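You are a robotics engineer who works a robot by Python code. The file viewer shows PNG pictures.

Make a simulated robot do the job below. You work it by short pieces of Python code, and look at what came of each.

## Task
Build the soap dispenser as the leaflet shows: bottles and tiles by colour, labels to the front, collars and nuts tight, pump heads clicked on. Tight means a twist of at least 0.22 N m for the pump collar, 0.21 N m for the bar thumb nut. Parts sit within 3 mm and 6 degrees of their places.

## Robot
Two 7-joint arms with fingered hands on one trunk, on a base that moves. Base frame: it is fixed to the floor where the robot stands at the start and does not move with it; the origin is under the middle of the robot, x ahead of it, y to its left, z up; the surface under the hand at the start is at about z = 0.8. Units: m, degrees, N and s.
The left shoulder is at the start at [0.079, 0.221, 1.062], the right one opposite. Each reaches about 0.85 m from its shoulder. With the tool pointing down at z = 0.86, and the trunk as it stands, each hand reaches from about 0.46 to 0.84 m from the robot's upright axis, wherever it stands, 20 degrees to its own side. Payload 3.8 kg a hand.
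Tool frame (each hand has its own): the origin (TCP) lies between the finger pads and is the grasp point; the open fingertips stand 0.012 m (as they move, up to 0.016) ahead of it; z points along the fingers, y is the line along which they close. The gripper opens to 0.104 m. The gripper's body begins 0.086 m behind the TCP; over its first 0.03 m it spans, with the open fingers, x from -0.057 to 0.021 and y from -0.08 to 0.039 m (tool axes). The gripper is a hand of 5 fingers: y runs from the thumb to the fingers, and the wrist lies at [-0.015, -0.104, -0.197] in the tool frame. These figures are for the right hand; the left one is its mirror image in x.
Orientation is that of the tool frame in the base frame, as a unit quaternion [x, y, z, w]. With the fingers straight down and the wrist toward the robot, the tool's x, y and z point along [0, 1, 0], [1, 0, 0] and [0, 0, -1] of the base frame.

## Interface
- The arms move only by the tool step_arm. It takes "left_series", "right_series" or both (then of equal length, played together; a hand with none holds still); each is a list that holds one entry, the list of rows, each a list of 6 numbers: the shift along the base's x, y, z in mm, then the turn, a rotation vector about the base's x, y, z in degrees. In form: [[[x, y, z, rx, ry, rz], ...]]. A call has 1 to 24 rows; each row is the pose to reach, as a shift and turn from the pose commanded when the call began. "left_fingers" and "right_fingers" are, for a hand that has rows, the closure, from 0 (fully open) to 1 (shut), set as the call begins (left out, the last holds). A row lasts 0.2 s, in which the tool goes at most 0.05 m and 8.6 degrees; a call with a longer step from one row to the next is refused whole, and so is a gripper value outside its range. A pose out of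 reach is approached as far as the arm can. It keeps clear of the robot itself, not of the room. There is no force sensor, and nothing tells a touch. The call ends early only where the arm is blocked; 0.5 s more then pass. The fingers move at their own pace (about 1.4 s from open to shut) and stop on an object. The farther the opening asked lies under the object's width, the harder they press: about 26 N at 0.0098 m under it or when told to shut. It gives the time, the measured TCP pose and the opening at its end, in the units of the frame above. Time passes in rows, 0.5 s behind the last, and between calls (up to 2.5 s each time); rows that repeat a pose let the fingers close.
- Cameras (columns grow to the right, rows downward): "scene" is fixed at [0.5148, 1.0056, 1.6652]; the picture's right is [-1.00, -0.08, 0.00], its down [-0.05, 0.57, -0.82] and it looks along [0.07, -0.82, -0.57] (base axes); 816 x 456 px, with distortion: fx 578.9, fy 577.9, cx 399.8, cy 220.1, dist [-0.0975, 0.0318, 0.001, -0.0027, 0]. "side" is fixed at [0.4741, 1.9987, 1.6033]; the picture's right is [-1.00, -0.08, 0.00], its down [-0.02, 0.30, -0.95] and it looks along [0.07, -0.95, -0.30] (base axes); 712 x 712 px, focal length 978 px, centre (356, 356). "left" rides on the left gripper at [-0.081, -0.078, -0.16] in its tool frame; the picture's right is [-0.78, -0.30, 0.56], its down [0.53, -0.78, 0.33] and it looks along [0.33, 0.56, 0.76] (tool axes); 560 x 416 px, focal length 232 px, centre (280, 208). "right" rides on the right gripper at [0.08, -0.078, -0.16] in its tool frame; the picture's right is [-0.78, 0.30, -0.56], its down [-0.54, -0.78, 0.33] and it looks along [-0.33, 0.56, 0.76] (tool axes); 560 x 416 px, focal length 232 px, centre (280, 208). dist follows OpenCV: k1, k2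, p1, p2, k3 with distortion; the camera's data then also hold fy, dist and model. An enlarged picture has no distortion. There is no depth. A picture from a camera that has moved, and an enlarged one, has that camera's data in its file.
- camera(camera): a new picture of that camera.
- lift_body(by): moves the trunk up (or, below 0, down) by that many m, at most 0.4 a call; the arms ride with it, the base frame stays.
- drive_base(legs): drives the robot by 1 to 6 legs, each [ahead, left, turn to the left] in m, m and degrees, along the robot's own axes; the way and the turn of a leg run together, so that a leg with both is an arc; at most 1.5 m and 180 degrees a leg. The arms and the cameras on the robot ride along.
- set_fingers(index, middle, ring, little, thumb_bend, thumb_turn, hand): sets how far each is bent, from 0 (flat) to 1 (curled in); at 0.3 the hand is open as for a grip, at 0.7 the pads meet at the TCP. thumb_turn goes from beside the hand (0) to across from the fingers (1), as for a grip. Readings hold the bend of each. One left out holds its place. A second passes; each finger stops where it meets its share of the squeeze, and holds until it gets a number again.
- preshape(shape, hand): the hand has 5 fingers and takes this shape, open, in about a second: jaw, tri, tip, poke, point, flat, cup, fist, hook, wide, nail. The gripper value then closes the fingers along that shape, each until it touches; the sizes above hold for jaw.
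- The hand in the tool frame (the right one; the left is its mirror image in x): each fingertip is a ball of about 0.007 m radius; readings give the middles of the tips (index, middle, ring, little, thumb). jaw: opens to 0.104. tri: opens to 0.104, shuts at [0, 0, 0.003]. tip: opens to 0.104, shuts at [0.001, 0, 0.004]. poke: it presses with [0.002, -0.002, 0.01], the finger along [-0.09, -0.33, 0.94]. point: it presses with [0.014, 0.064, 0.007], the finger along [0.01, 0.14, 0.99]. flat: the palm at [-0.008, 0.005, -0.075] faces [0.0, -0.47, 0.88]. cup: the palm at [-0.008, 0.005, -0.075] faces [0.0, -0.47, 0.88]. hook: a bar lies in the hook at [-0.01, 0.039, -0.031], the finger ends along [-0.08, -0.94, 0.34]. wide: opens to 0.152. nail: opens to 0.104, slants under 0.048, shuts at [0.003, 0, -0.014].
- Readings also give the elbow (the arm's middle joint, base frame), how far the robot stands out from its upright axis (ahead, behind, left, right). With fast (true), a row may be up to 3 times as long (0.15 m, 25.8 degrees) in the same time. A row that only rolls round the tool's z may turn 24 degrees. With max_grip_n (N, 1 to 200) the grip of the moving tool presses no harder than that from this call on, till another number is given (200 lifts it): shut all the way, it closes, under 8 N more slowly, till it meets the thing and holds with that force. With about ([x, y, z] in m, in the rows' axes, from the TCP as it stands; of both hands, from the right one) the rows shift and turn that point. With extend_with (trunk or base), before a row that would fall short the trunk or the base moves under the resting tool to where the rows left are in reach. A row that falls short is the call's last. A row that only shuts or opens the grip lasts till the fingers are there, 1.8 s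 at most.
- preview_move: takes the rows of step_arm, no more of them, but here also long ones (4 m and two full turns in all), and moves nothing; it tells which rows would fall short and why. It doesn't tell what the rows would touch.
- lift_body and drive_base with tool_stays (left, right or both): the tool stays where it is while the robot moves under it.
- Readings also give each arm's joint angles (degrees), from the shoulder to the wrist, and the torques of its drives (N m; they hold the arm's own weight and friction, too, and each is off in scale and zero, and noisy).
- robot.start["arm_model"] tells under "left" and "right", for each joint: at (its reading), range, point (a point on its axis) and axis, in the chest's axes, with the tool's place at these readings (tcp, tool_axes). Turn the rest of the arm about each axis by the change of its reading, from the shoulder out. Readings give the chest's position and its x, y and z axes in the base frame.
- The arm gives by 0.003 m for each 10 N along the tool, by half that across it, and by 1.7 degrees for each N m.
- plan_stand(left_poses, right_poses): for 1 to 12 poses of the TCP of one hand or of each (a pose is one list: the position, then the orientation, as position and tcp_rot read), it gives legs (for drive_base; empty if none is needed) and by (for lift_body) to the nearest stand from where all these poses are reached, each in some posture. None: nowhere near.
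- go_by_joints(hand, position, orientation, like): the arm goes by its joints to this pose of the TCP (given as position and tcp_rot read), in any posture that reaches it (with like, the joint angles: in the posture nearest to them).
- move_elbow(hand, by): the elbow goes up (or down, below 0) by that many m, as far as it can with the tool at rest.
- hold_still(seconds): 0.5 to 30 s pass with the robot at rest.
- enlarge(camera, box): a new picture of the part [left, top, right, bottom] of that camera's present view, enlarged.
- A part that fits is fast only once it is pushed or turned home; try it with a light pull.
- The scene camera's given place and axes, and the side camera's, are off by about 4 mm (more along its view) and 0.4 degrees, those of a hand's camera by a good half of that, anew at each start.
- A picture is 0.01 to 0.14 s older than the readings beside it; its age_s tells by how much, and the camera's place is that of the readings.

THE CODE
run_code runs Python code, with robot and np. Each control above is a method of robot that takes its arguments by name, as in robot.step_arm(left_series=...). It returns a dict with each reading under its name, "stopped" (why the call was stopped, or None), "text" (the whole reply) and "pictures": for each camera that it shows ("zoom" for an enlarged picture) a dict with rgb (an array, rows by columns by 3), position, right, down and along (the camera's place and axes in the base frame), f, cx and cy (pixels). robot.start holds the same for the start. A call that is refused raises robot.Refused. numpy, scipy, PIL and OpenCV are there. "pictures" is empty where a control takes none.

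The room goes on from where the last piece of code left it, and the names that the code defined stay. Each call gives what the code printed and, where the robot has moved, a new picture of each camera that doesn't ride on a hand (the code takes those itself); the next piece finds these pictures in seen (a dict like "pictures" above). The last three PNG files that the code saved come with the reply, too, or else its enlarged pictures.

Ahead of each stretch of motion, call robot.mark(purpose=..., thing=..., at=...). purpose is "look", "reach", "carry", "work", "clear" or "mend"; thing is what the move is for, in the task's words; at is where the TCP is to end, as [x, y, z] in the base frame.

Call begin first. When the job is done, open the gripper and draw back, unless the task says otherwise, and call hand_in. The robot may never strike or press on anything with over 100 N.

Request:
begin()

```text
The code runs in /workdir/runs/start0.
t: 0.0
left_position: [0.4429, 0.213, 1.0765]
left_tcp_rot: [0.707, 0.707, -0.001, -0.001]
left_opening: 0.1037
left_shape: jaw
left_bend: [0.3, 0.3, 0.3, 0.3, 0.3, 0.97]
left_fingertips: [[-0.0051, 0.0587, 0.0032], [0.0109, 0.0586, 0.0038], [0.0279, 0.0602, 0.0005], [0.0427, 0.0563, -0.0191], [0.0, -0.0591, 0.0018]]
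left_joint angles: [91.2, 55.6, -32.1, 126.2, 75.8, -115.2, 53.7]
left_joint torques: [12.5, 2.0, 8.38, -1.63, -0.49, 0.41, -0.04]
left_elbow: [0.2565, 0.4528, 1.0479]
right_position: [0.5608, -0.2505, 1.0601]
right_tcp_rot: [0.707, 0.707, 0.0, 0.0]
right_opening: 0.1036
right_shape: jaw
right_bend: [0.3, 0.3, 0.3, 0.3, 0.3, 0.97]
right_fingertips: [[0.0065, 0.0585, 0.0029], [-0.0103, 0.0585, 0.0043], [-0.028, 0.0593, -0.0002], [-0.0436, 0.0567, -0.0195], [-0.0003, -0.0585, 0.0016]]
right_joint angles: [91.3, 51.1, -39.3, 104.5, -116.5, 103.9, -143.4]
right_joint torques: [11.34, 0.47, 5.7, 2.83, -0.24, -0.55, 0.34]
right_elbow: [0.2792, -0.4384, 1.0381]
trunk travel left (down, up): [-0.15, 0.306]
robot x, y, heading: [0.0017, 0.0016, 0.2]
stands out: [0.637, 0.316, 0.532, 0.516]
chest position: [0.0398, 0.0001, 1.0721]
chest axes: [[0.97, 0.0, -0.243], [0.0, 1.0, 0.0], [0.243, 0.0, 0.97]]
at 0 s; pictures: scene, side
```

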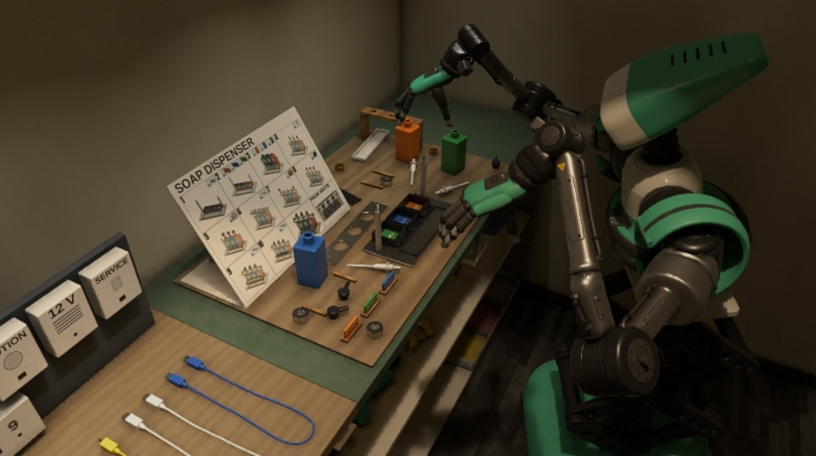

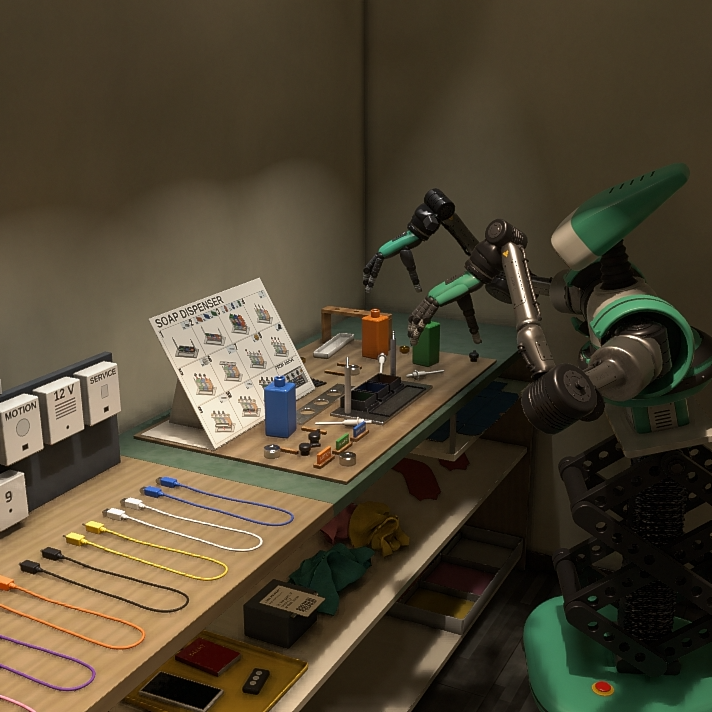

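```python
import numpy as np, cv2, time
from PIL import Image
def save(p,name,s=1):
    im=Image.fromarray(np.asarray(p['rgb']).astype(np.uint8))
    if s!=1: im=im.resize((int(im.width*s),int(im.height*s)),Image.LANCZOS)
    im.save(name)
r=robot.enlarge(camera='scene',box=[160,100,360,310]); z=r['pictures']['zoom']; print(z['rgb'].shape, {k:v for k,v in z.items() if k!='rgb'}); save(z,'a.png')
r=robot.camera(camera='left'); L0=r['pictures']['left']; save(L0,'b.png',2); print({k:v for k,v in L0.items() if k!='rgb'})
r=robot.camera(camera='right'); R0=r['pictures']['right']; save(R0,'c.png',2)
print(robot.start.keys()); print(robot.start['arm_model'])
```

```text
(453, 816, 3) {'position': array([0.5148, 1.0056, 1.6652]), 'right': array([-0.9968, -0.0805,  0.    ]), 'down': array([-0.0462,  0.5716, -0.8192]), 'along': array([ 0.066 , -0.8166, -0.5735]), 'f': 1224.2, 'cx': 707.8, 'cy': 259.4, 'age_s': 0.048}
{'position': array([0.3641, 0.1331, 1.2358]), 'right': array([-0.2981, -0.7755, -0.5564]), 'down': array([-0.7755,  0.5366, -0.3325]), 'along': array([ 0.5565,  0.3324, -0.7615]), 'f': 232.2, 'cx': 280.0, 'cy': 208.0, 'age_s': 0.041}
dict_keys(['stopped', 'text', 't', 'left_position', 'left_tcp_rot', 'left_opening', 'left_shape', 'left_bend', 'left_fingertips', 'left_joint angles', 'left_joint torques', 'left_elbow', 'right_position', 'right_tcp_rot', 'right_opening', 'right_shape', 'right_bend', 'right_fingertips', 'right_joint angles', 'right_joint torques', 'right_elbow', 'trunk travel left (down, up)', 'robot x, y, heading', 'stands out', 'chest position', 'chest axes', 'pictures', 'arm_model'])
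{'left': {'at': [91.23, 55.61, -32.12, 126.22, 75.78, -115.17, 53.71], 'range': [[-66.0, 170.0], [-23.0, 147.0], [-147.0, 147.0], [2.0, 144.0], [-164.0, 164.0], [-115.0, 115.0], [-172.0, 172.0]], 'point': [[0.0396, 0.1521, 0.0002], [0.0396, 0.2211, 0.0002], [0.0891, 0.2934, 0.0013], [0.217, 0.4532, 0.0291], [0.2383, 0.391, 0.1161], [0.2395, 0.2282, 0.2686], [0.2823, 0.2282, 0.234]], 'axis': [[0.0, -1.0, 0.0], [-0.0218, 0.0, 0.9998], [-0.5648, -0.8252, -0.0123], [0.7103, -0.4784, -0.5163], [-0.0053, 0.7299, -0.6836], [-0.5079, -0.5908, -0.6269], [-0.7774, 0.0008, 0.629]], 'slides': [False, False, False, False, False, False, False], 'tcp': [0.3886, 0.2131, 0.1025], 'tool_axes': [[0.0015, 1.0, 0.0006], [0.9702, -0.0016, 0.2423], [0.2423, 0.0002, -0.9702]]}, 'right': {'at': [91.31, 51.05, -39.28, 104.45, -116.5, 103.92, -143.35], 'range': [[-66.0, 170.0], [-23.0, 147.0], [-147.0, 147.0], [2.0, 144.0], [-164.0, 164.0], [-115.0, 115.0], [-172.0, 172.0]], 'point': [[0.0396, -0.1521, 0.0002], [0.0396, -0.2211, 0.0002], [0.0947, -0.2892, 0.0015], [0.2372, -0.4364, 0.0277], [0.2904, -0.395, 0.1133], [0.3579, -0.2657, 0.2821], [0.4007, -0.2657, 0.2475]], 'axis': [[0.0, -1.0, 0.0], [0.0232, 0.0, -0.9997], [0.6284, -0.7777, 0.0146], [-0.6165, -0.4866, 0.6191], [0.3026, 0.5795, 0.7567], [-0.3756, 0.8022, -0.4642], [0.7775, 0.0001, -0.6288]], 'slides': [False, False, False, False, False, False, False], 'tcp': [0.5071, -0.2507, 0.116], 'tool_axes': [[-0.0003, 1.0, -0.0001], [0.9701, 0.0003, 0.2425], [0.2425, 0.0, -0.9701]]}}
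at 0 s; pictures: a.png, b.png, c.png
```

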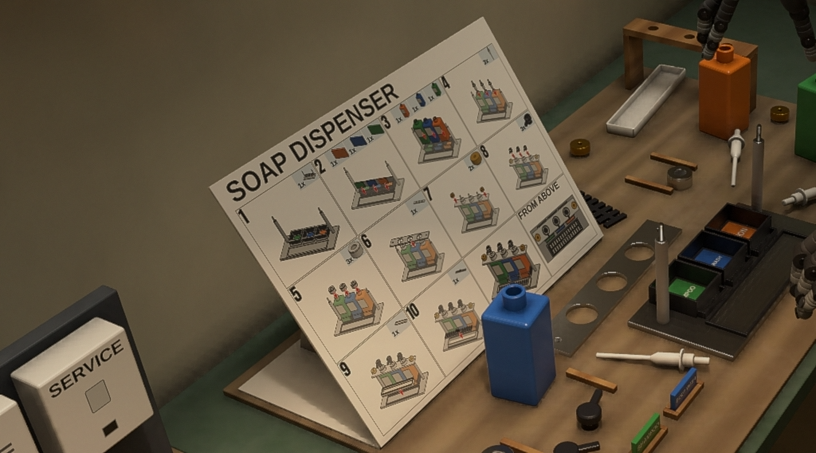

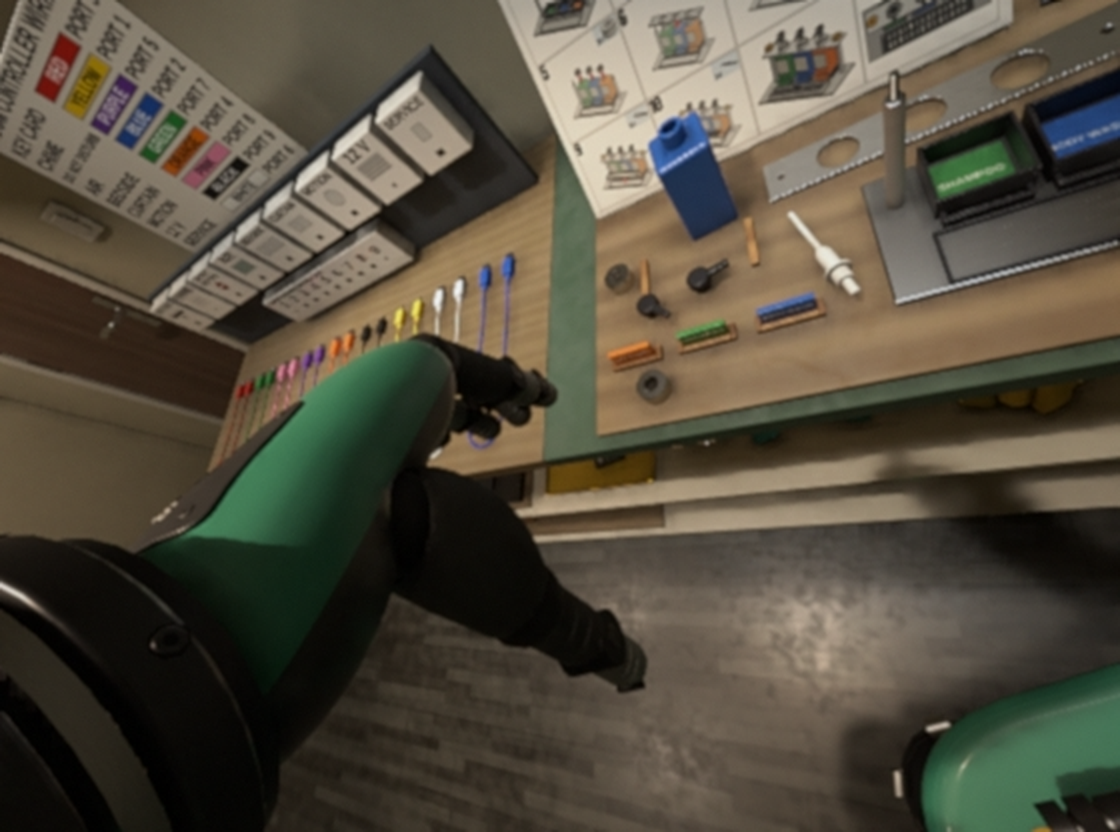

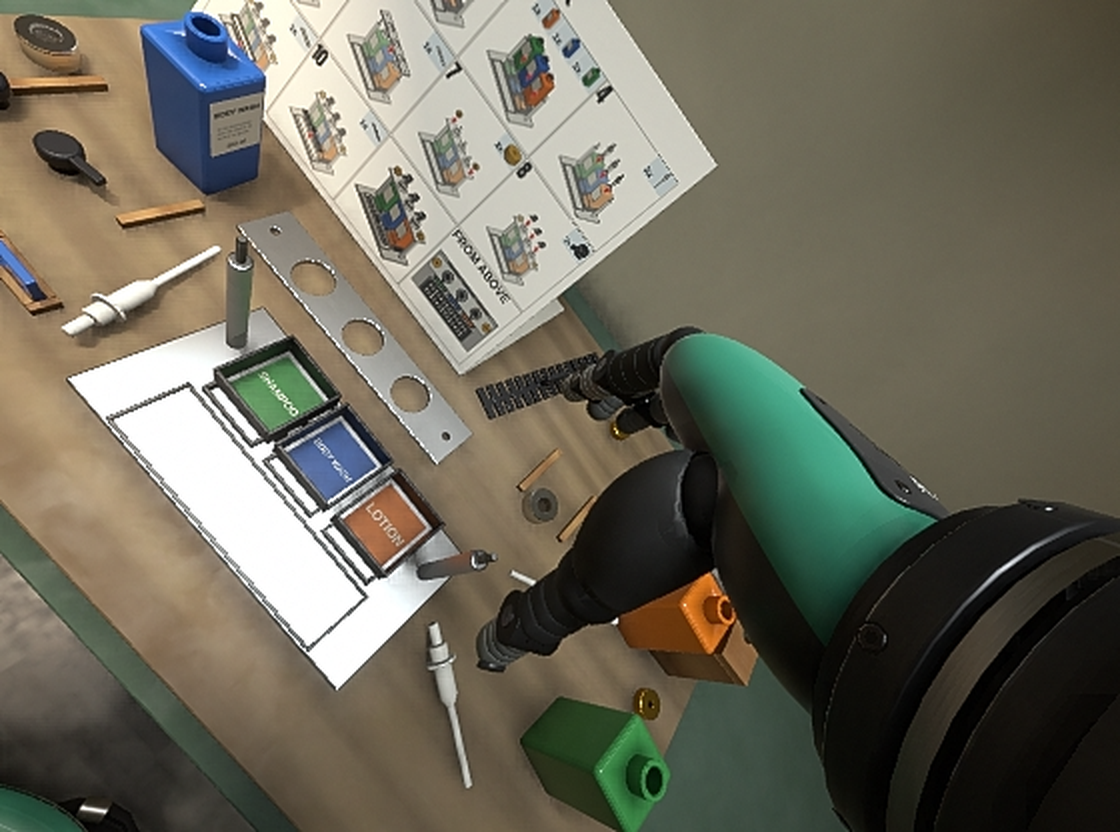

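```python
def zoom(cam,box,name=None,s=1):
    r=robot.enlarge(camera=cam,box=[int(b) for b in box]); z=r['pictures']['zoom']
    if name: save(z,name,s)
    return z
z=zoom('right',[170,0,310,104],'a.png',2); print(z['rgb'].shape,z['f'])
z=zoom('right',[160,85,300,189],'b.png',2)
z=zoom('right',[110,0,250,104],'c.png',2)
```

```text
(416, 560, 3) 928.6
at 0 s; pictures: a.png, b.png, c.png
```

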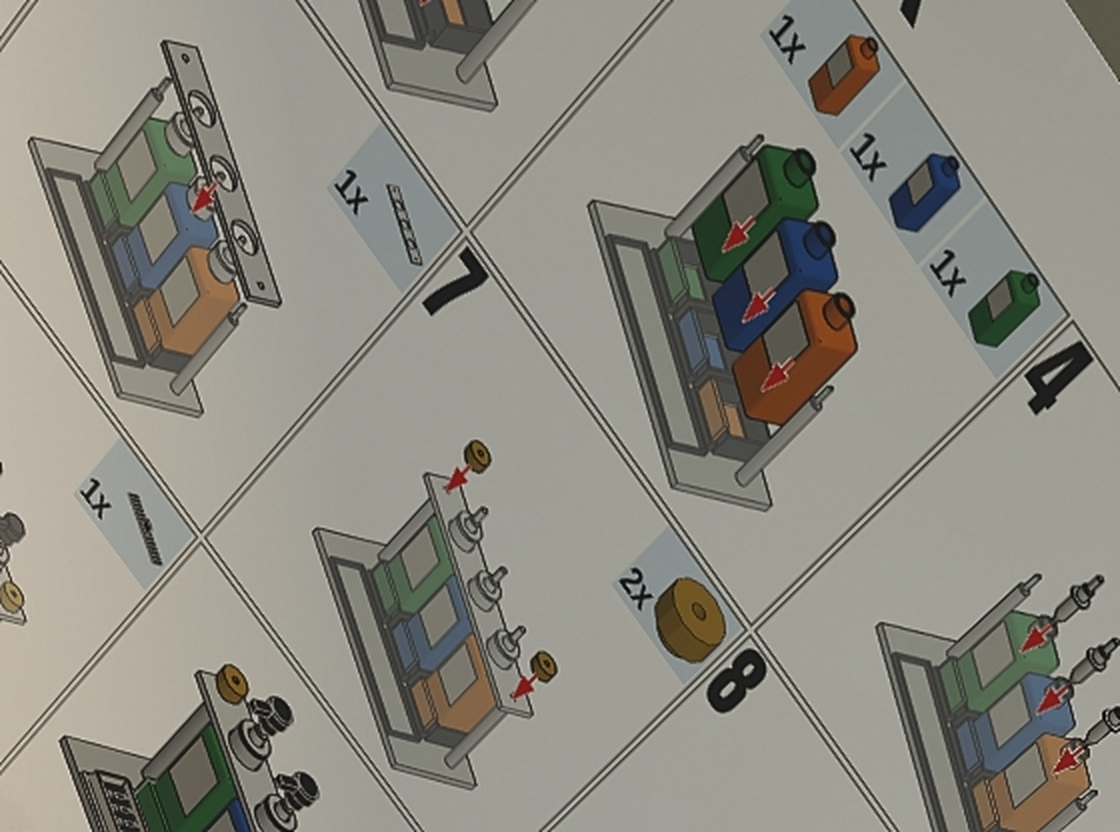

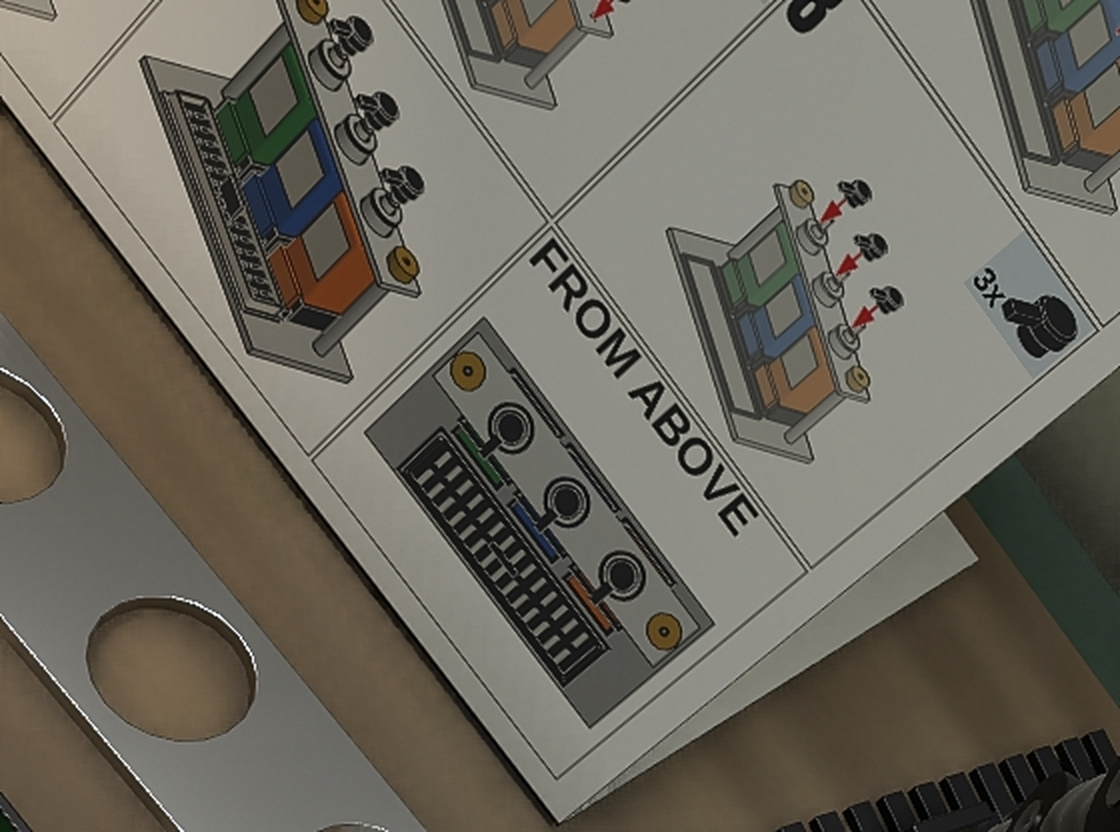

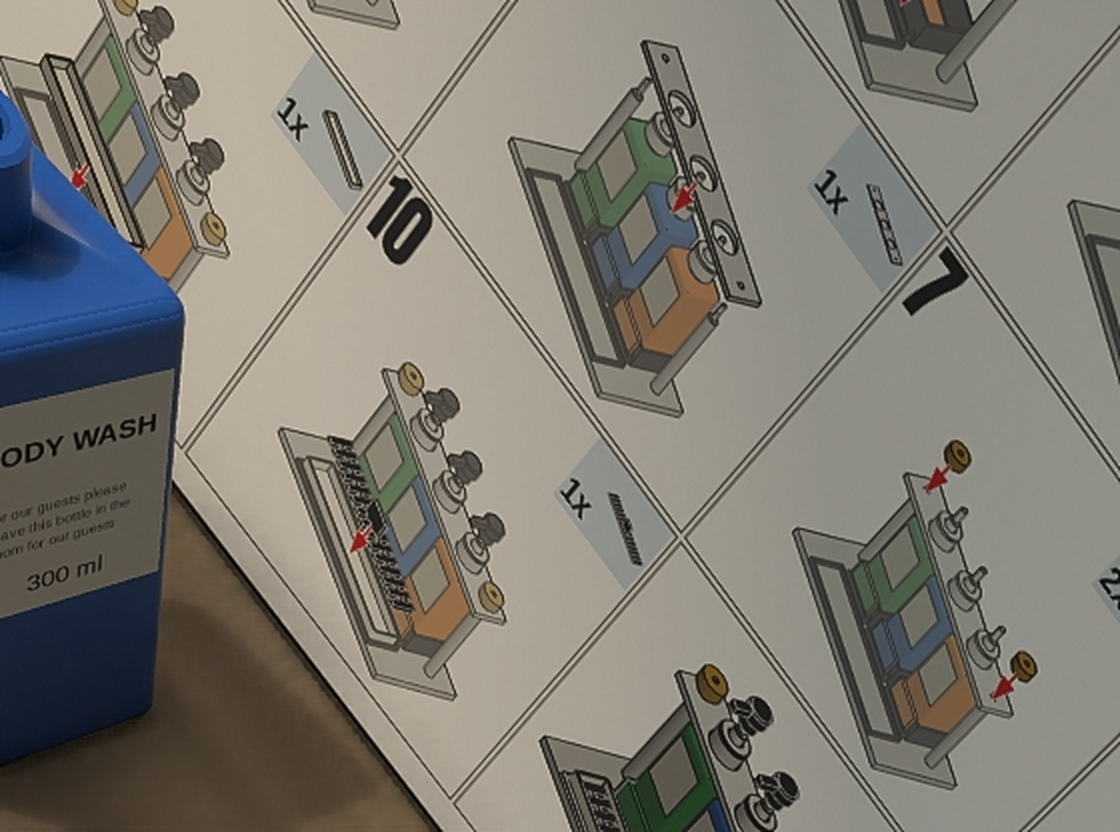

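```python
z=zoom('scene',[170,150,306,226],'a.png',1.6)
z=zoom('side',[150,280,270,400],'b.png',1.6)
z=zoom('scene',[190,200,326,276],'c.png',1.6)
```

```text
at 0 s; pictures: a.png, b.png, c.png
```

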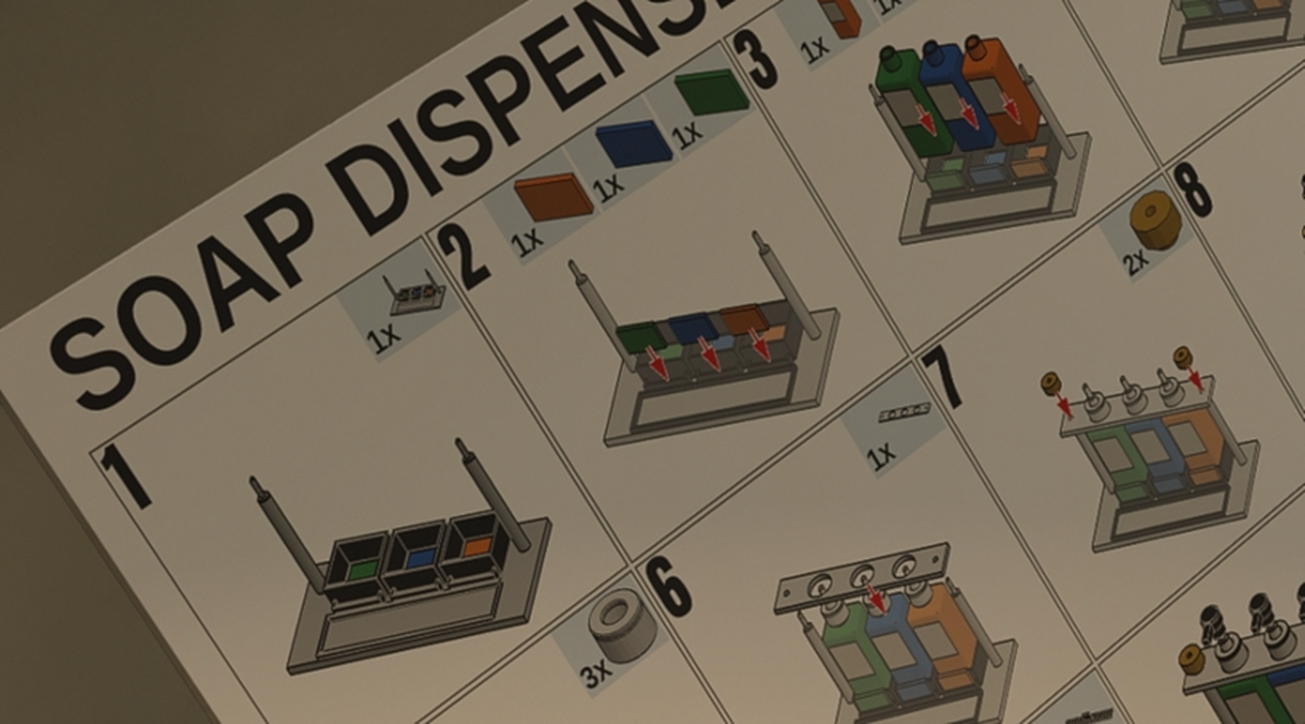

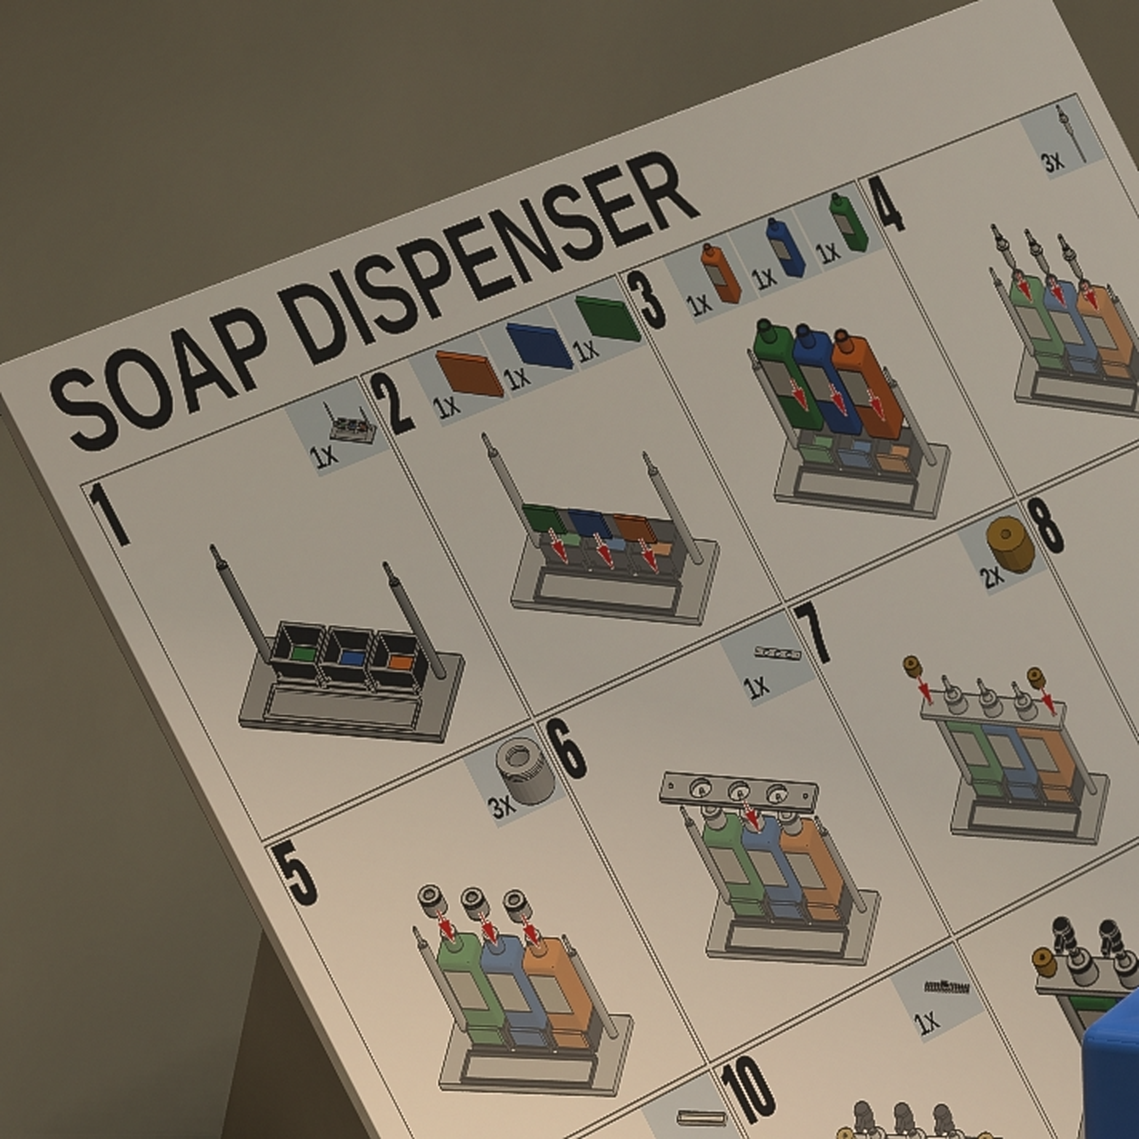

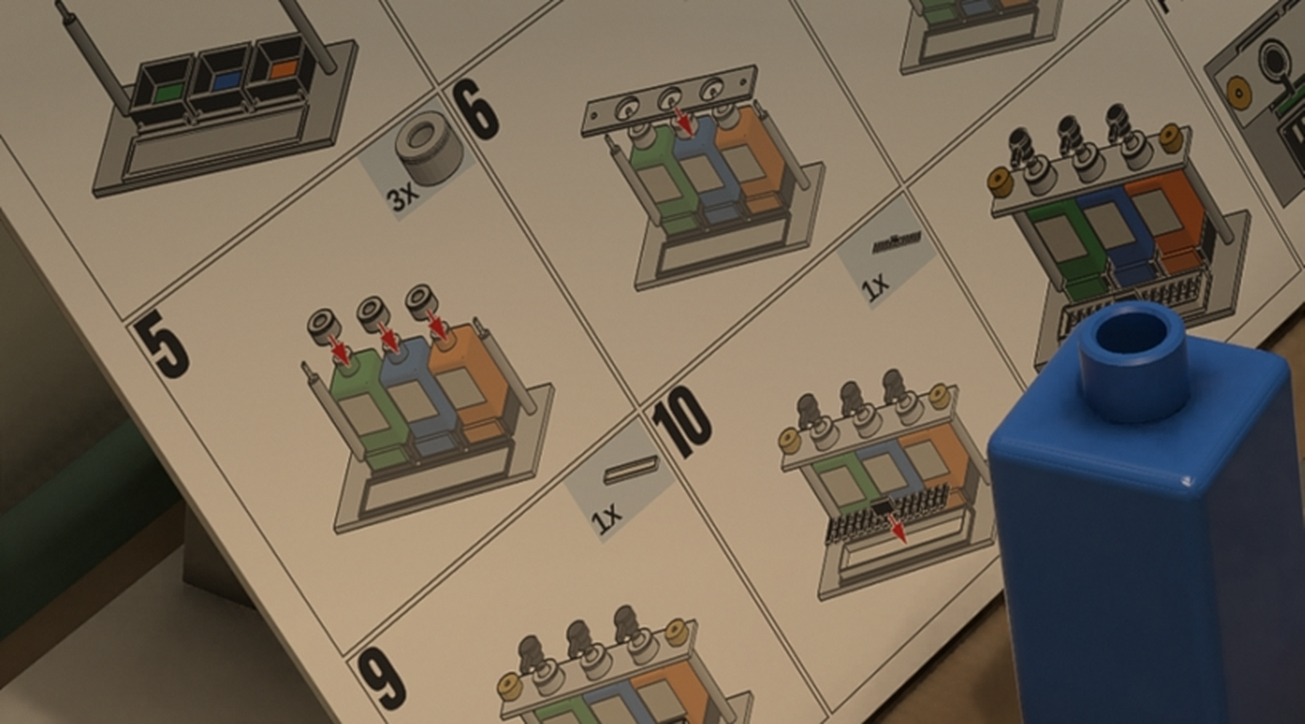

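```python
z=zoom('scene',[330,95,510,195],'a.png',1.6)
z=zoom('scene',[320,170,500,270],'b.png',1.6)
z=zoom('scene',[270,250,450,350],'c.png',1.6)
```

```text
at 0 s; pictures: a.png, b.png, c.png
```

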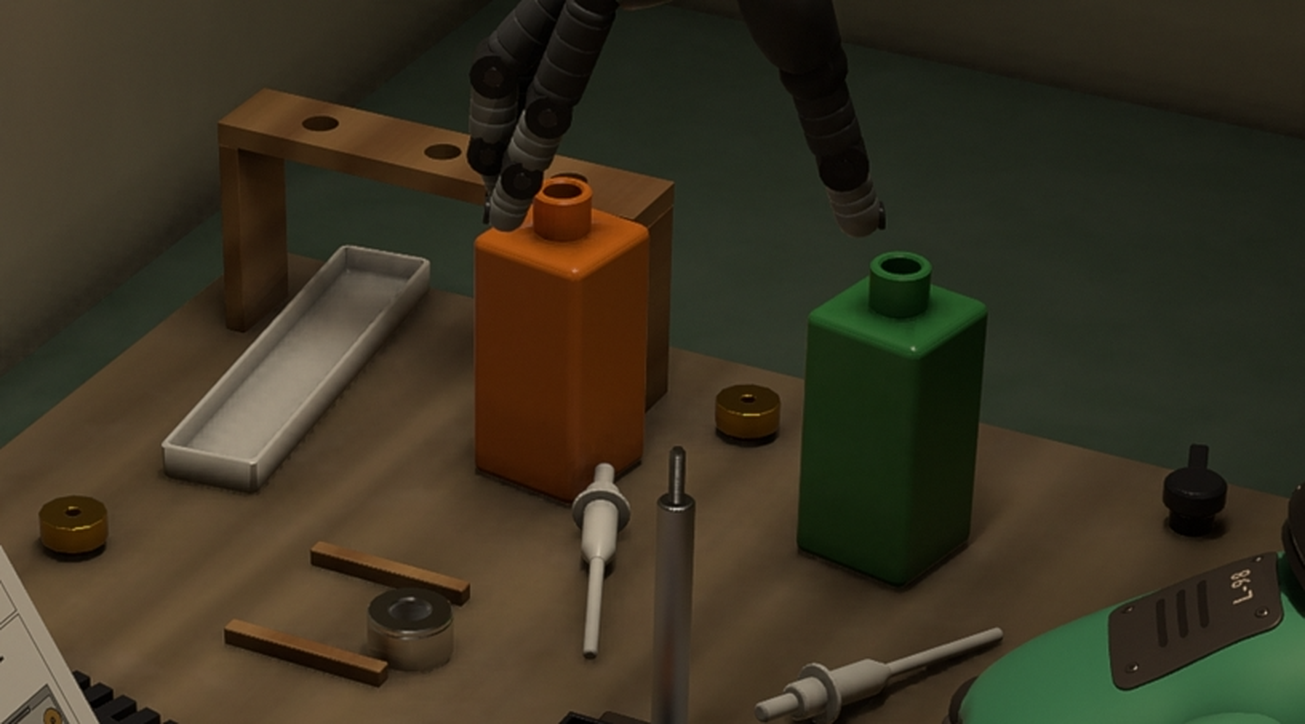

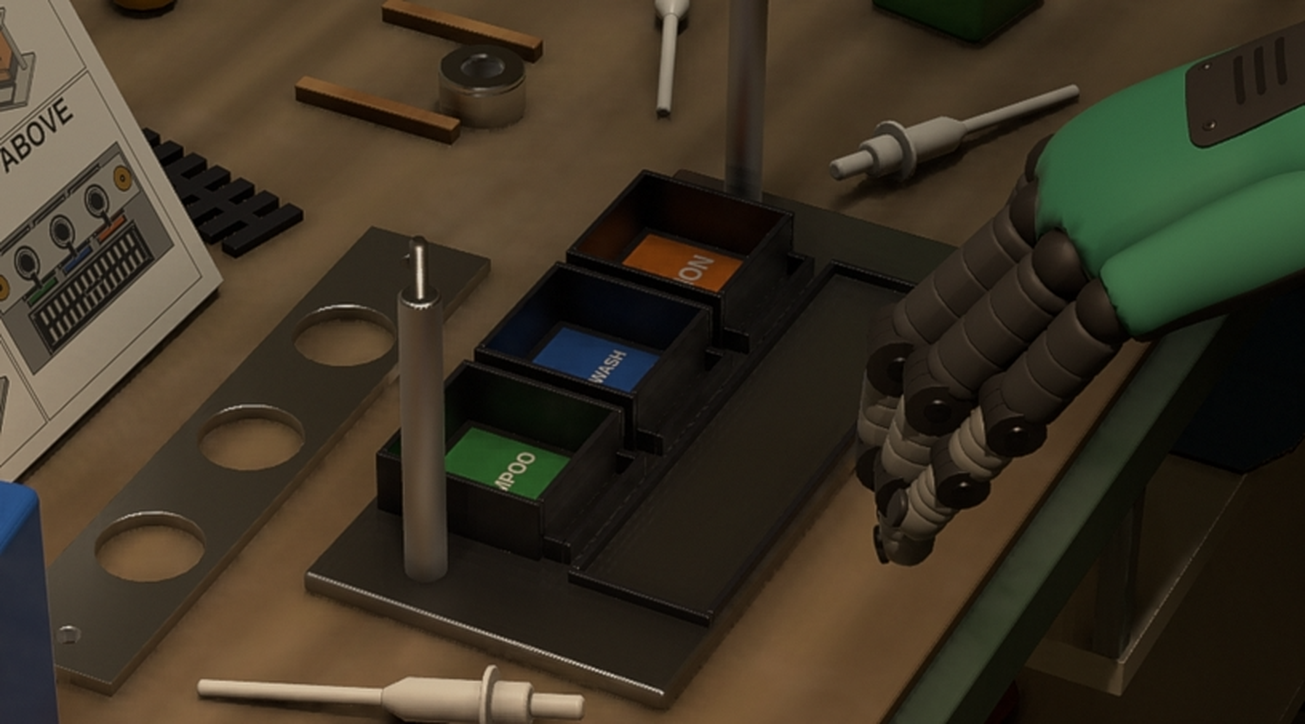

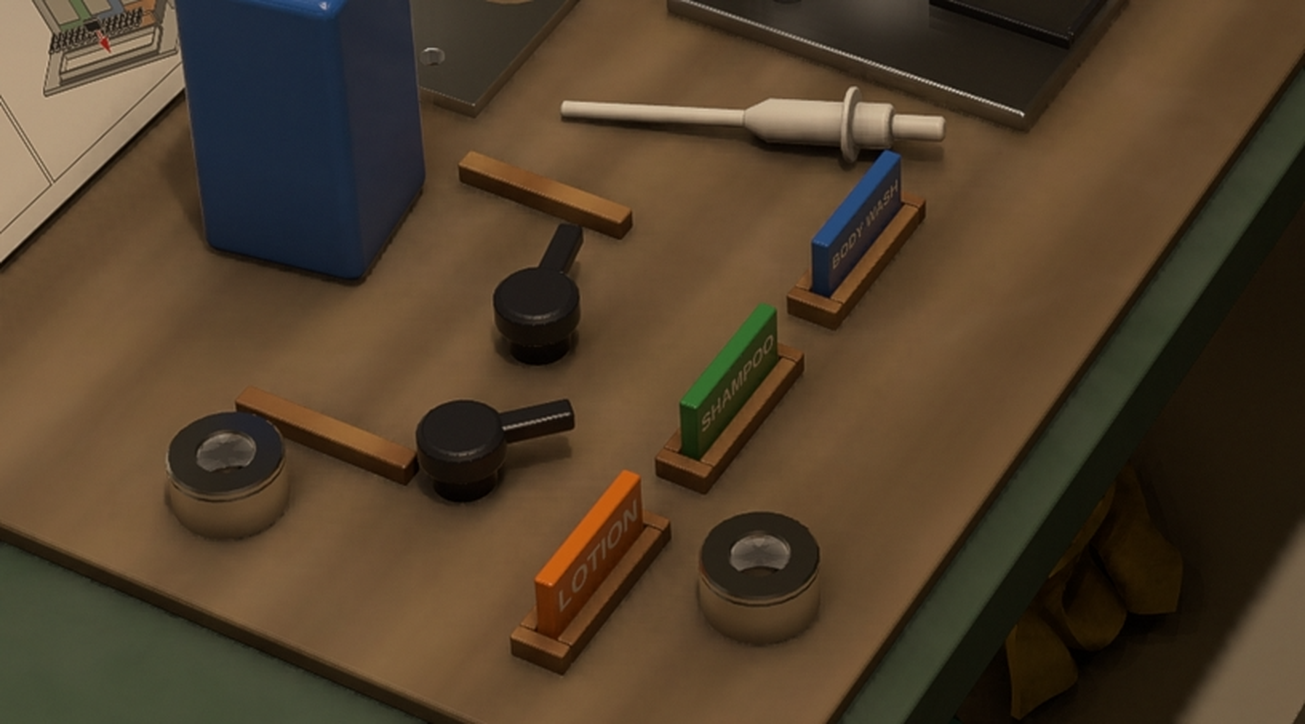

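```python
from scipy.spatial.transform import Rotation as Rot
import pickle, os
class Cam:
    def __init__(s,p,img=None):
        s.img=np.asarray(p['rgb']).astype(np.uint8) if img is None else img
        s.pos=np.array(p['position'],float); R=np.array([p['right'],p['down'],p['along']],float)
        u,_,vt=np.linalg.svd(R); s.R=u@vt
        s.f=p['f']; s.cx=p['cx']; s.cy=p['cy']
    def proj(s,P):
        P=np.asarray(P,float); q=(P-s.pos)@s.R.T
        return np.stack([s.cx+s.f*q[...,0]/q[...,2], s.cy+s.f*q[...,1]/q[...,2]],-1)
    def ray(s,uv):
        uv=np.asarray(uv,float); d=np.stack([(uv[...,0]-s.cx)/s.f,(uv[...,1]-s.cy)/s.f,np.ones(uv.shape[:-1])],-1)@s.R
        return d/np.linalg.norm(d,axis=-1,keepdims=True)
    def onz(s,uv,z):
        d=s.ray(uv); t=(z-s.pos[2])/d[...,2]
        return s.pos+d*t[...,None]
t0=time.time()
for box in ([0,0,140,104],[140,104,280,208],[100,100,193,169]):
    z=zoom('right',box); print(box,z['rgb'].shape,z['f'],z['cx'],z['cy'],z['position'],z['along'])
print(time.time()-t0)
for box in ([0,0,136,76],[272,152,408,228]):
    z=zoom('scene',box); print(box,z['rgb'].shape,z['f'],z['cx'],z['cy'],z['position'],z['along'])
for box in ([0,0,178,178],[178,356,356,534]):
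    z=zoom('side',box); print(box,z['rgb'].shape,z['f'],z['cx'],z['cy'],z['position'],z['along'])
print(time.time()-t0)
print(R0['position'],R0['along'],R0['f'])
```

```text
[0, 0, 140, 104] (416, 560, 3) 928.6 1120.0 832.0 [ 0.4821 -0.1707  1.2212] [ 0.5556 -0.3329 -0.7619]
[140, 104, 280, 208] (416, 560, 3) 928.6 560.0 416.0 [ 0.4821 -0.1707  1.2212] [ 0.5556 -0.3329 -0.7619]
[100, 100, 193, 169] (416, 560, 3) 1397.9 1083.9 650.6 [ 0.4821 -0.1707  1.2212] [ 0.5556 -0.3329 -0.7619]
2.3052446842193604
[0, 0, 136, 76] (453, 816, 3) 3107.8 2256.4 1246.4 [0.5148 1.0056 1.6652] [ 0.066  -0.8166 -0.5735]
[272, 152, 408, 228] (453, 816, 3) 3422.3 762.9 405.7 [0.5148 1.0056 1.6652] [ 0.066  -0.8166 -0.5735]
[0, 0, 178, 178] (712, 712, 3) 3912.4 1424.0 1424.0 [0.4741 1.9987 1.6033] [ 0.0742 -0.9509 -0.3004]
[178, 356, 356, 534] (712, 712, 3) 3912.4 712.0 0.0 [0.4741 1.9987 1.6033] [ 0.0742 -0.9509 -0.3004]
6.0797858238220215
[ 0.4821 -0.1707  1.2212] [ 0.5556 -0.3329 -0.7619] 232.2
at 0 s; pictures: 018_zoom.png, 019_zoom.png, 020_zoom.png
```

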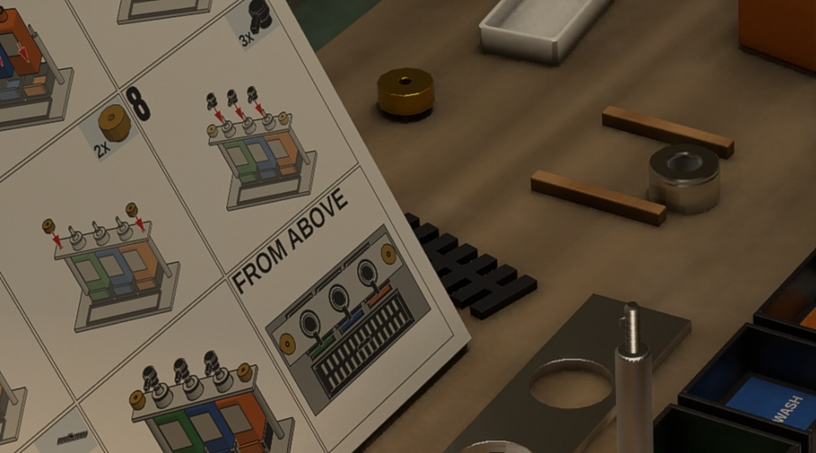

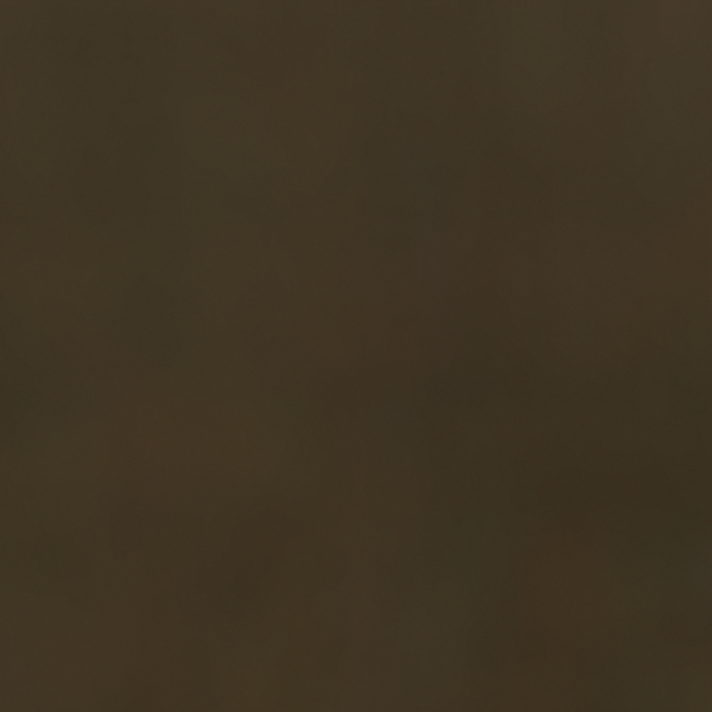

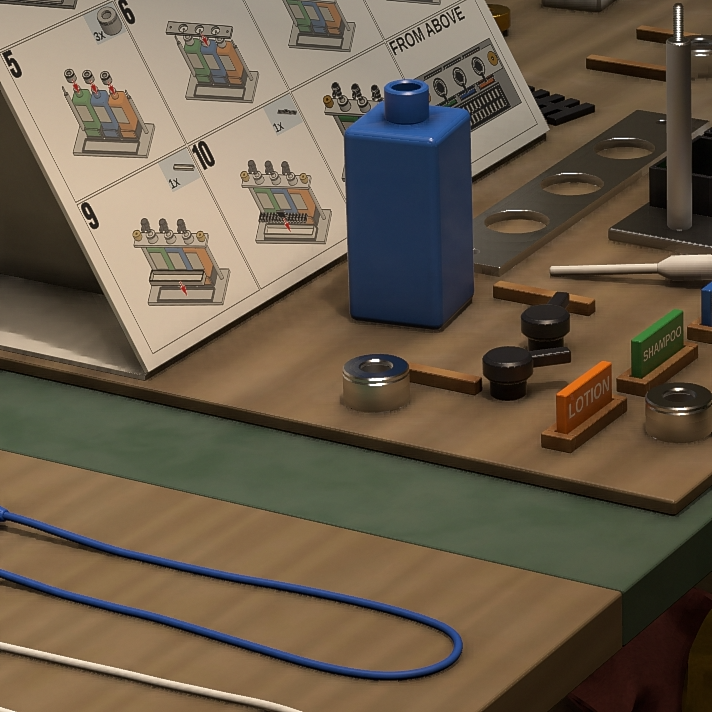

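```python
SZ={'left':(560,416),'right':(560,416),'scene':(816,456),'side':(712,712)}
def mosaic(cam,k=4,box=None):
    W,H=SZ[cam]
    if box is None: box=[0,0,W,H]
    tw,th=W/k,H/k
    ov=0.9 if cam=='scene' else 0.97
    nx=max(1,int(np.ceil((box[2]-box[0]-tw)/(tw*ov)-1e-6))+1); ny=max(1,int(np.ceil((box[3]-box[1]-th)/(th*ov)-1e-6))+1)
    xs=np.linspace(box[0],max(box[0],box[2]-tw),nx); ys=np.linspace(box[1],max(box[1],box[3]-th),ny)
    tiles=[]
    for y in ys:
        for x in xs:
            x=min(x,W-tw);y=min(y,H-th)
            tiles.append(zoom(cam,[round(x),round(y),min(W,round(x)+round(tw)),min(H,round(y)+round(th))]))
    f=max(t['f'] for t in tiles)
    u0=min(-t['cx']/t['f'] for t in tiles)*f; v0=min(-t['cy']/t['f'] for t in tiles)*f
    u1=max((t['rgb'].shape[1]-t['cx'])/t['f'] for t in tiles)*f; v1=max((t['rgb'].shape[0]-t['cy'])/t['f'] for t in tiles)*f
    Wm,Hm=int(round(u1-u0)),int(round(v1-v0)); acc=np.zeros((Hm,Wm,3),np.float32); wt=np.zeros((Hm,Wm),np.float32)
    for t in tiles:
        s=f/t['f']; h,w=t['rgb'].shape[:2]
        M=np.array([[s,0,(0.5-t['cx'])*s-u0-0.5],[0,s,(0.5-t['cy'])*s-v0-0.5]])
        m=np.minimum.outer(np.minimum(np.arange(h)+1,h-np.arange(h)),np.minimum(np.arange(w)+1,w-np.arange(w))).astype(np.float32).clip(0,8)**2
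        a=cv2.warpAffine(np.asarray(t['rgb']).astype(np.float32),M,(Wm,Hm),flags=cv2.INTER_CUBIC,borderMode=cv2.BORDER_REPLICATE); b=cv2.warpAffine(m,M,(Wm,Hm))
        acc+=a*b[...,None]; wt+=b
    img=(acc/np.maximum(wt,1e-6)[...,None]).clip(0,255).astype(np.uint8)
    p=dict(tiles[0]); p.update(f=f,cx=-u0,cy=-v0,rgb=img)
    c=Cam(p); c.name=cam; return c
def gam(img,g): return (255*(img/255.)**g).astype(np.uint8)
def ortho(c,z,xr,yr,res=0.0005,name=None,grid=0.02,g=0.7,pts=None):
    # up = +x, left = +y
    xs=np.arange(xr[1],xr[0],-res)-res/2; ys=np.arange(yr[1],yr[0],-res)-res/2
    X,Y=np.meshgrid(xs,ys,indexing='ij'); P=np.stack([X,Y,np.full_like(X,z)],-1)
    uv=c.proj(P)-0.5; behind=((P-c.pos)@c.R[2])<=0; uv[behind]=-10
    im=gam(cv2.remap(c.img,uv[...,0].astype(np.float32),uv[...,1].astype(np.float32),cv2.INTER_CUBIC),g)
    if grid:
        ov=im.copy()
        for x in np.arange(np.ceil(xr[0]/grid)*grid,xr[1],grid):
            r=int(round((xr[1]-x)/res-0.5)); cv2.line(ov,(0,r),(im.shape[1],r),(0,255,255),1)
        for y in np.arange(np.ceil(yr[0]/grid)*grid,yr[1],grid):
            r=int(round((yr[1]-y)/res-0.5)); cv2.line(ov,(r,0),(r,im.shape[0]),(0,255,255),1)
        im=cv2.addWeighted(im,0.75,ov,0.25,0)
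        for x in np.arange(np.ceil(xr[0]/grid)*grid,xr[1],grid):
            cv2.putText(im,'%.0f'%(x*1000),(2,int((xr[1]-x)/res)-2),0,0.4,(255,255,0),1)
        for y in np.arange(np.ceil(yr[0]/grid)*grid,yr[1],grid):
            cv2.putText(im,'%.0f'%(y*1000),(int((yr[1]-y)/res)+1,12),0,0.4,(255,255,0),1)
    if pts is not None:
        for p in pts: cv2.circle(im,(int((yr[1]-p[1])/res),int((xr[1]-p[0])/res)),1,(255,0,0),-1)
    if name: Image.fromarray(im).save(name)
    return im
t0=time.time()
M={}
M['R0']=mosaic('right',5,[0,0,420,416]); M['L0']=mosaic('left',5,[270,0,560,240]); M['S0']=mosaic('scene',6,[230,90,530,375]); M['D0']=mosaic('side',6,[200,290,510,490])
print(time.time()-t0,[(k,c.img.shape) for k,c in M.items()])
ortho(M['R0'],0.8,(0.42,0.95),(-0.5,0.4),0.0006,'a.png',grid=0.05);
ortho(M['L0'],0.8,(0.42,0.95),(-0.5,0.4),0.0006,'b.png',grid=0.05);
ortho(M['S0'],0.8,(0.42,0.95),(-0.5,0.4),0.0006,'c.png',grid=0.05);
```

```text
79.81834745407104 [('R0', (2080, 2100, 3)), ('L0', (1200, 1450, 3)), ('S0', (1717, 1819, 3)), ('D0', (1197, 1855, 3))]
at 0 s; pictures: a.png, b.png, c.png
```

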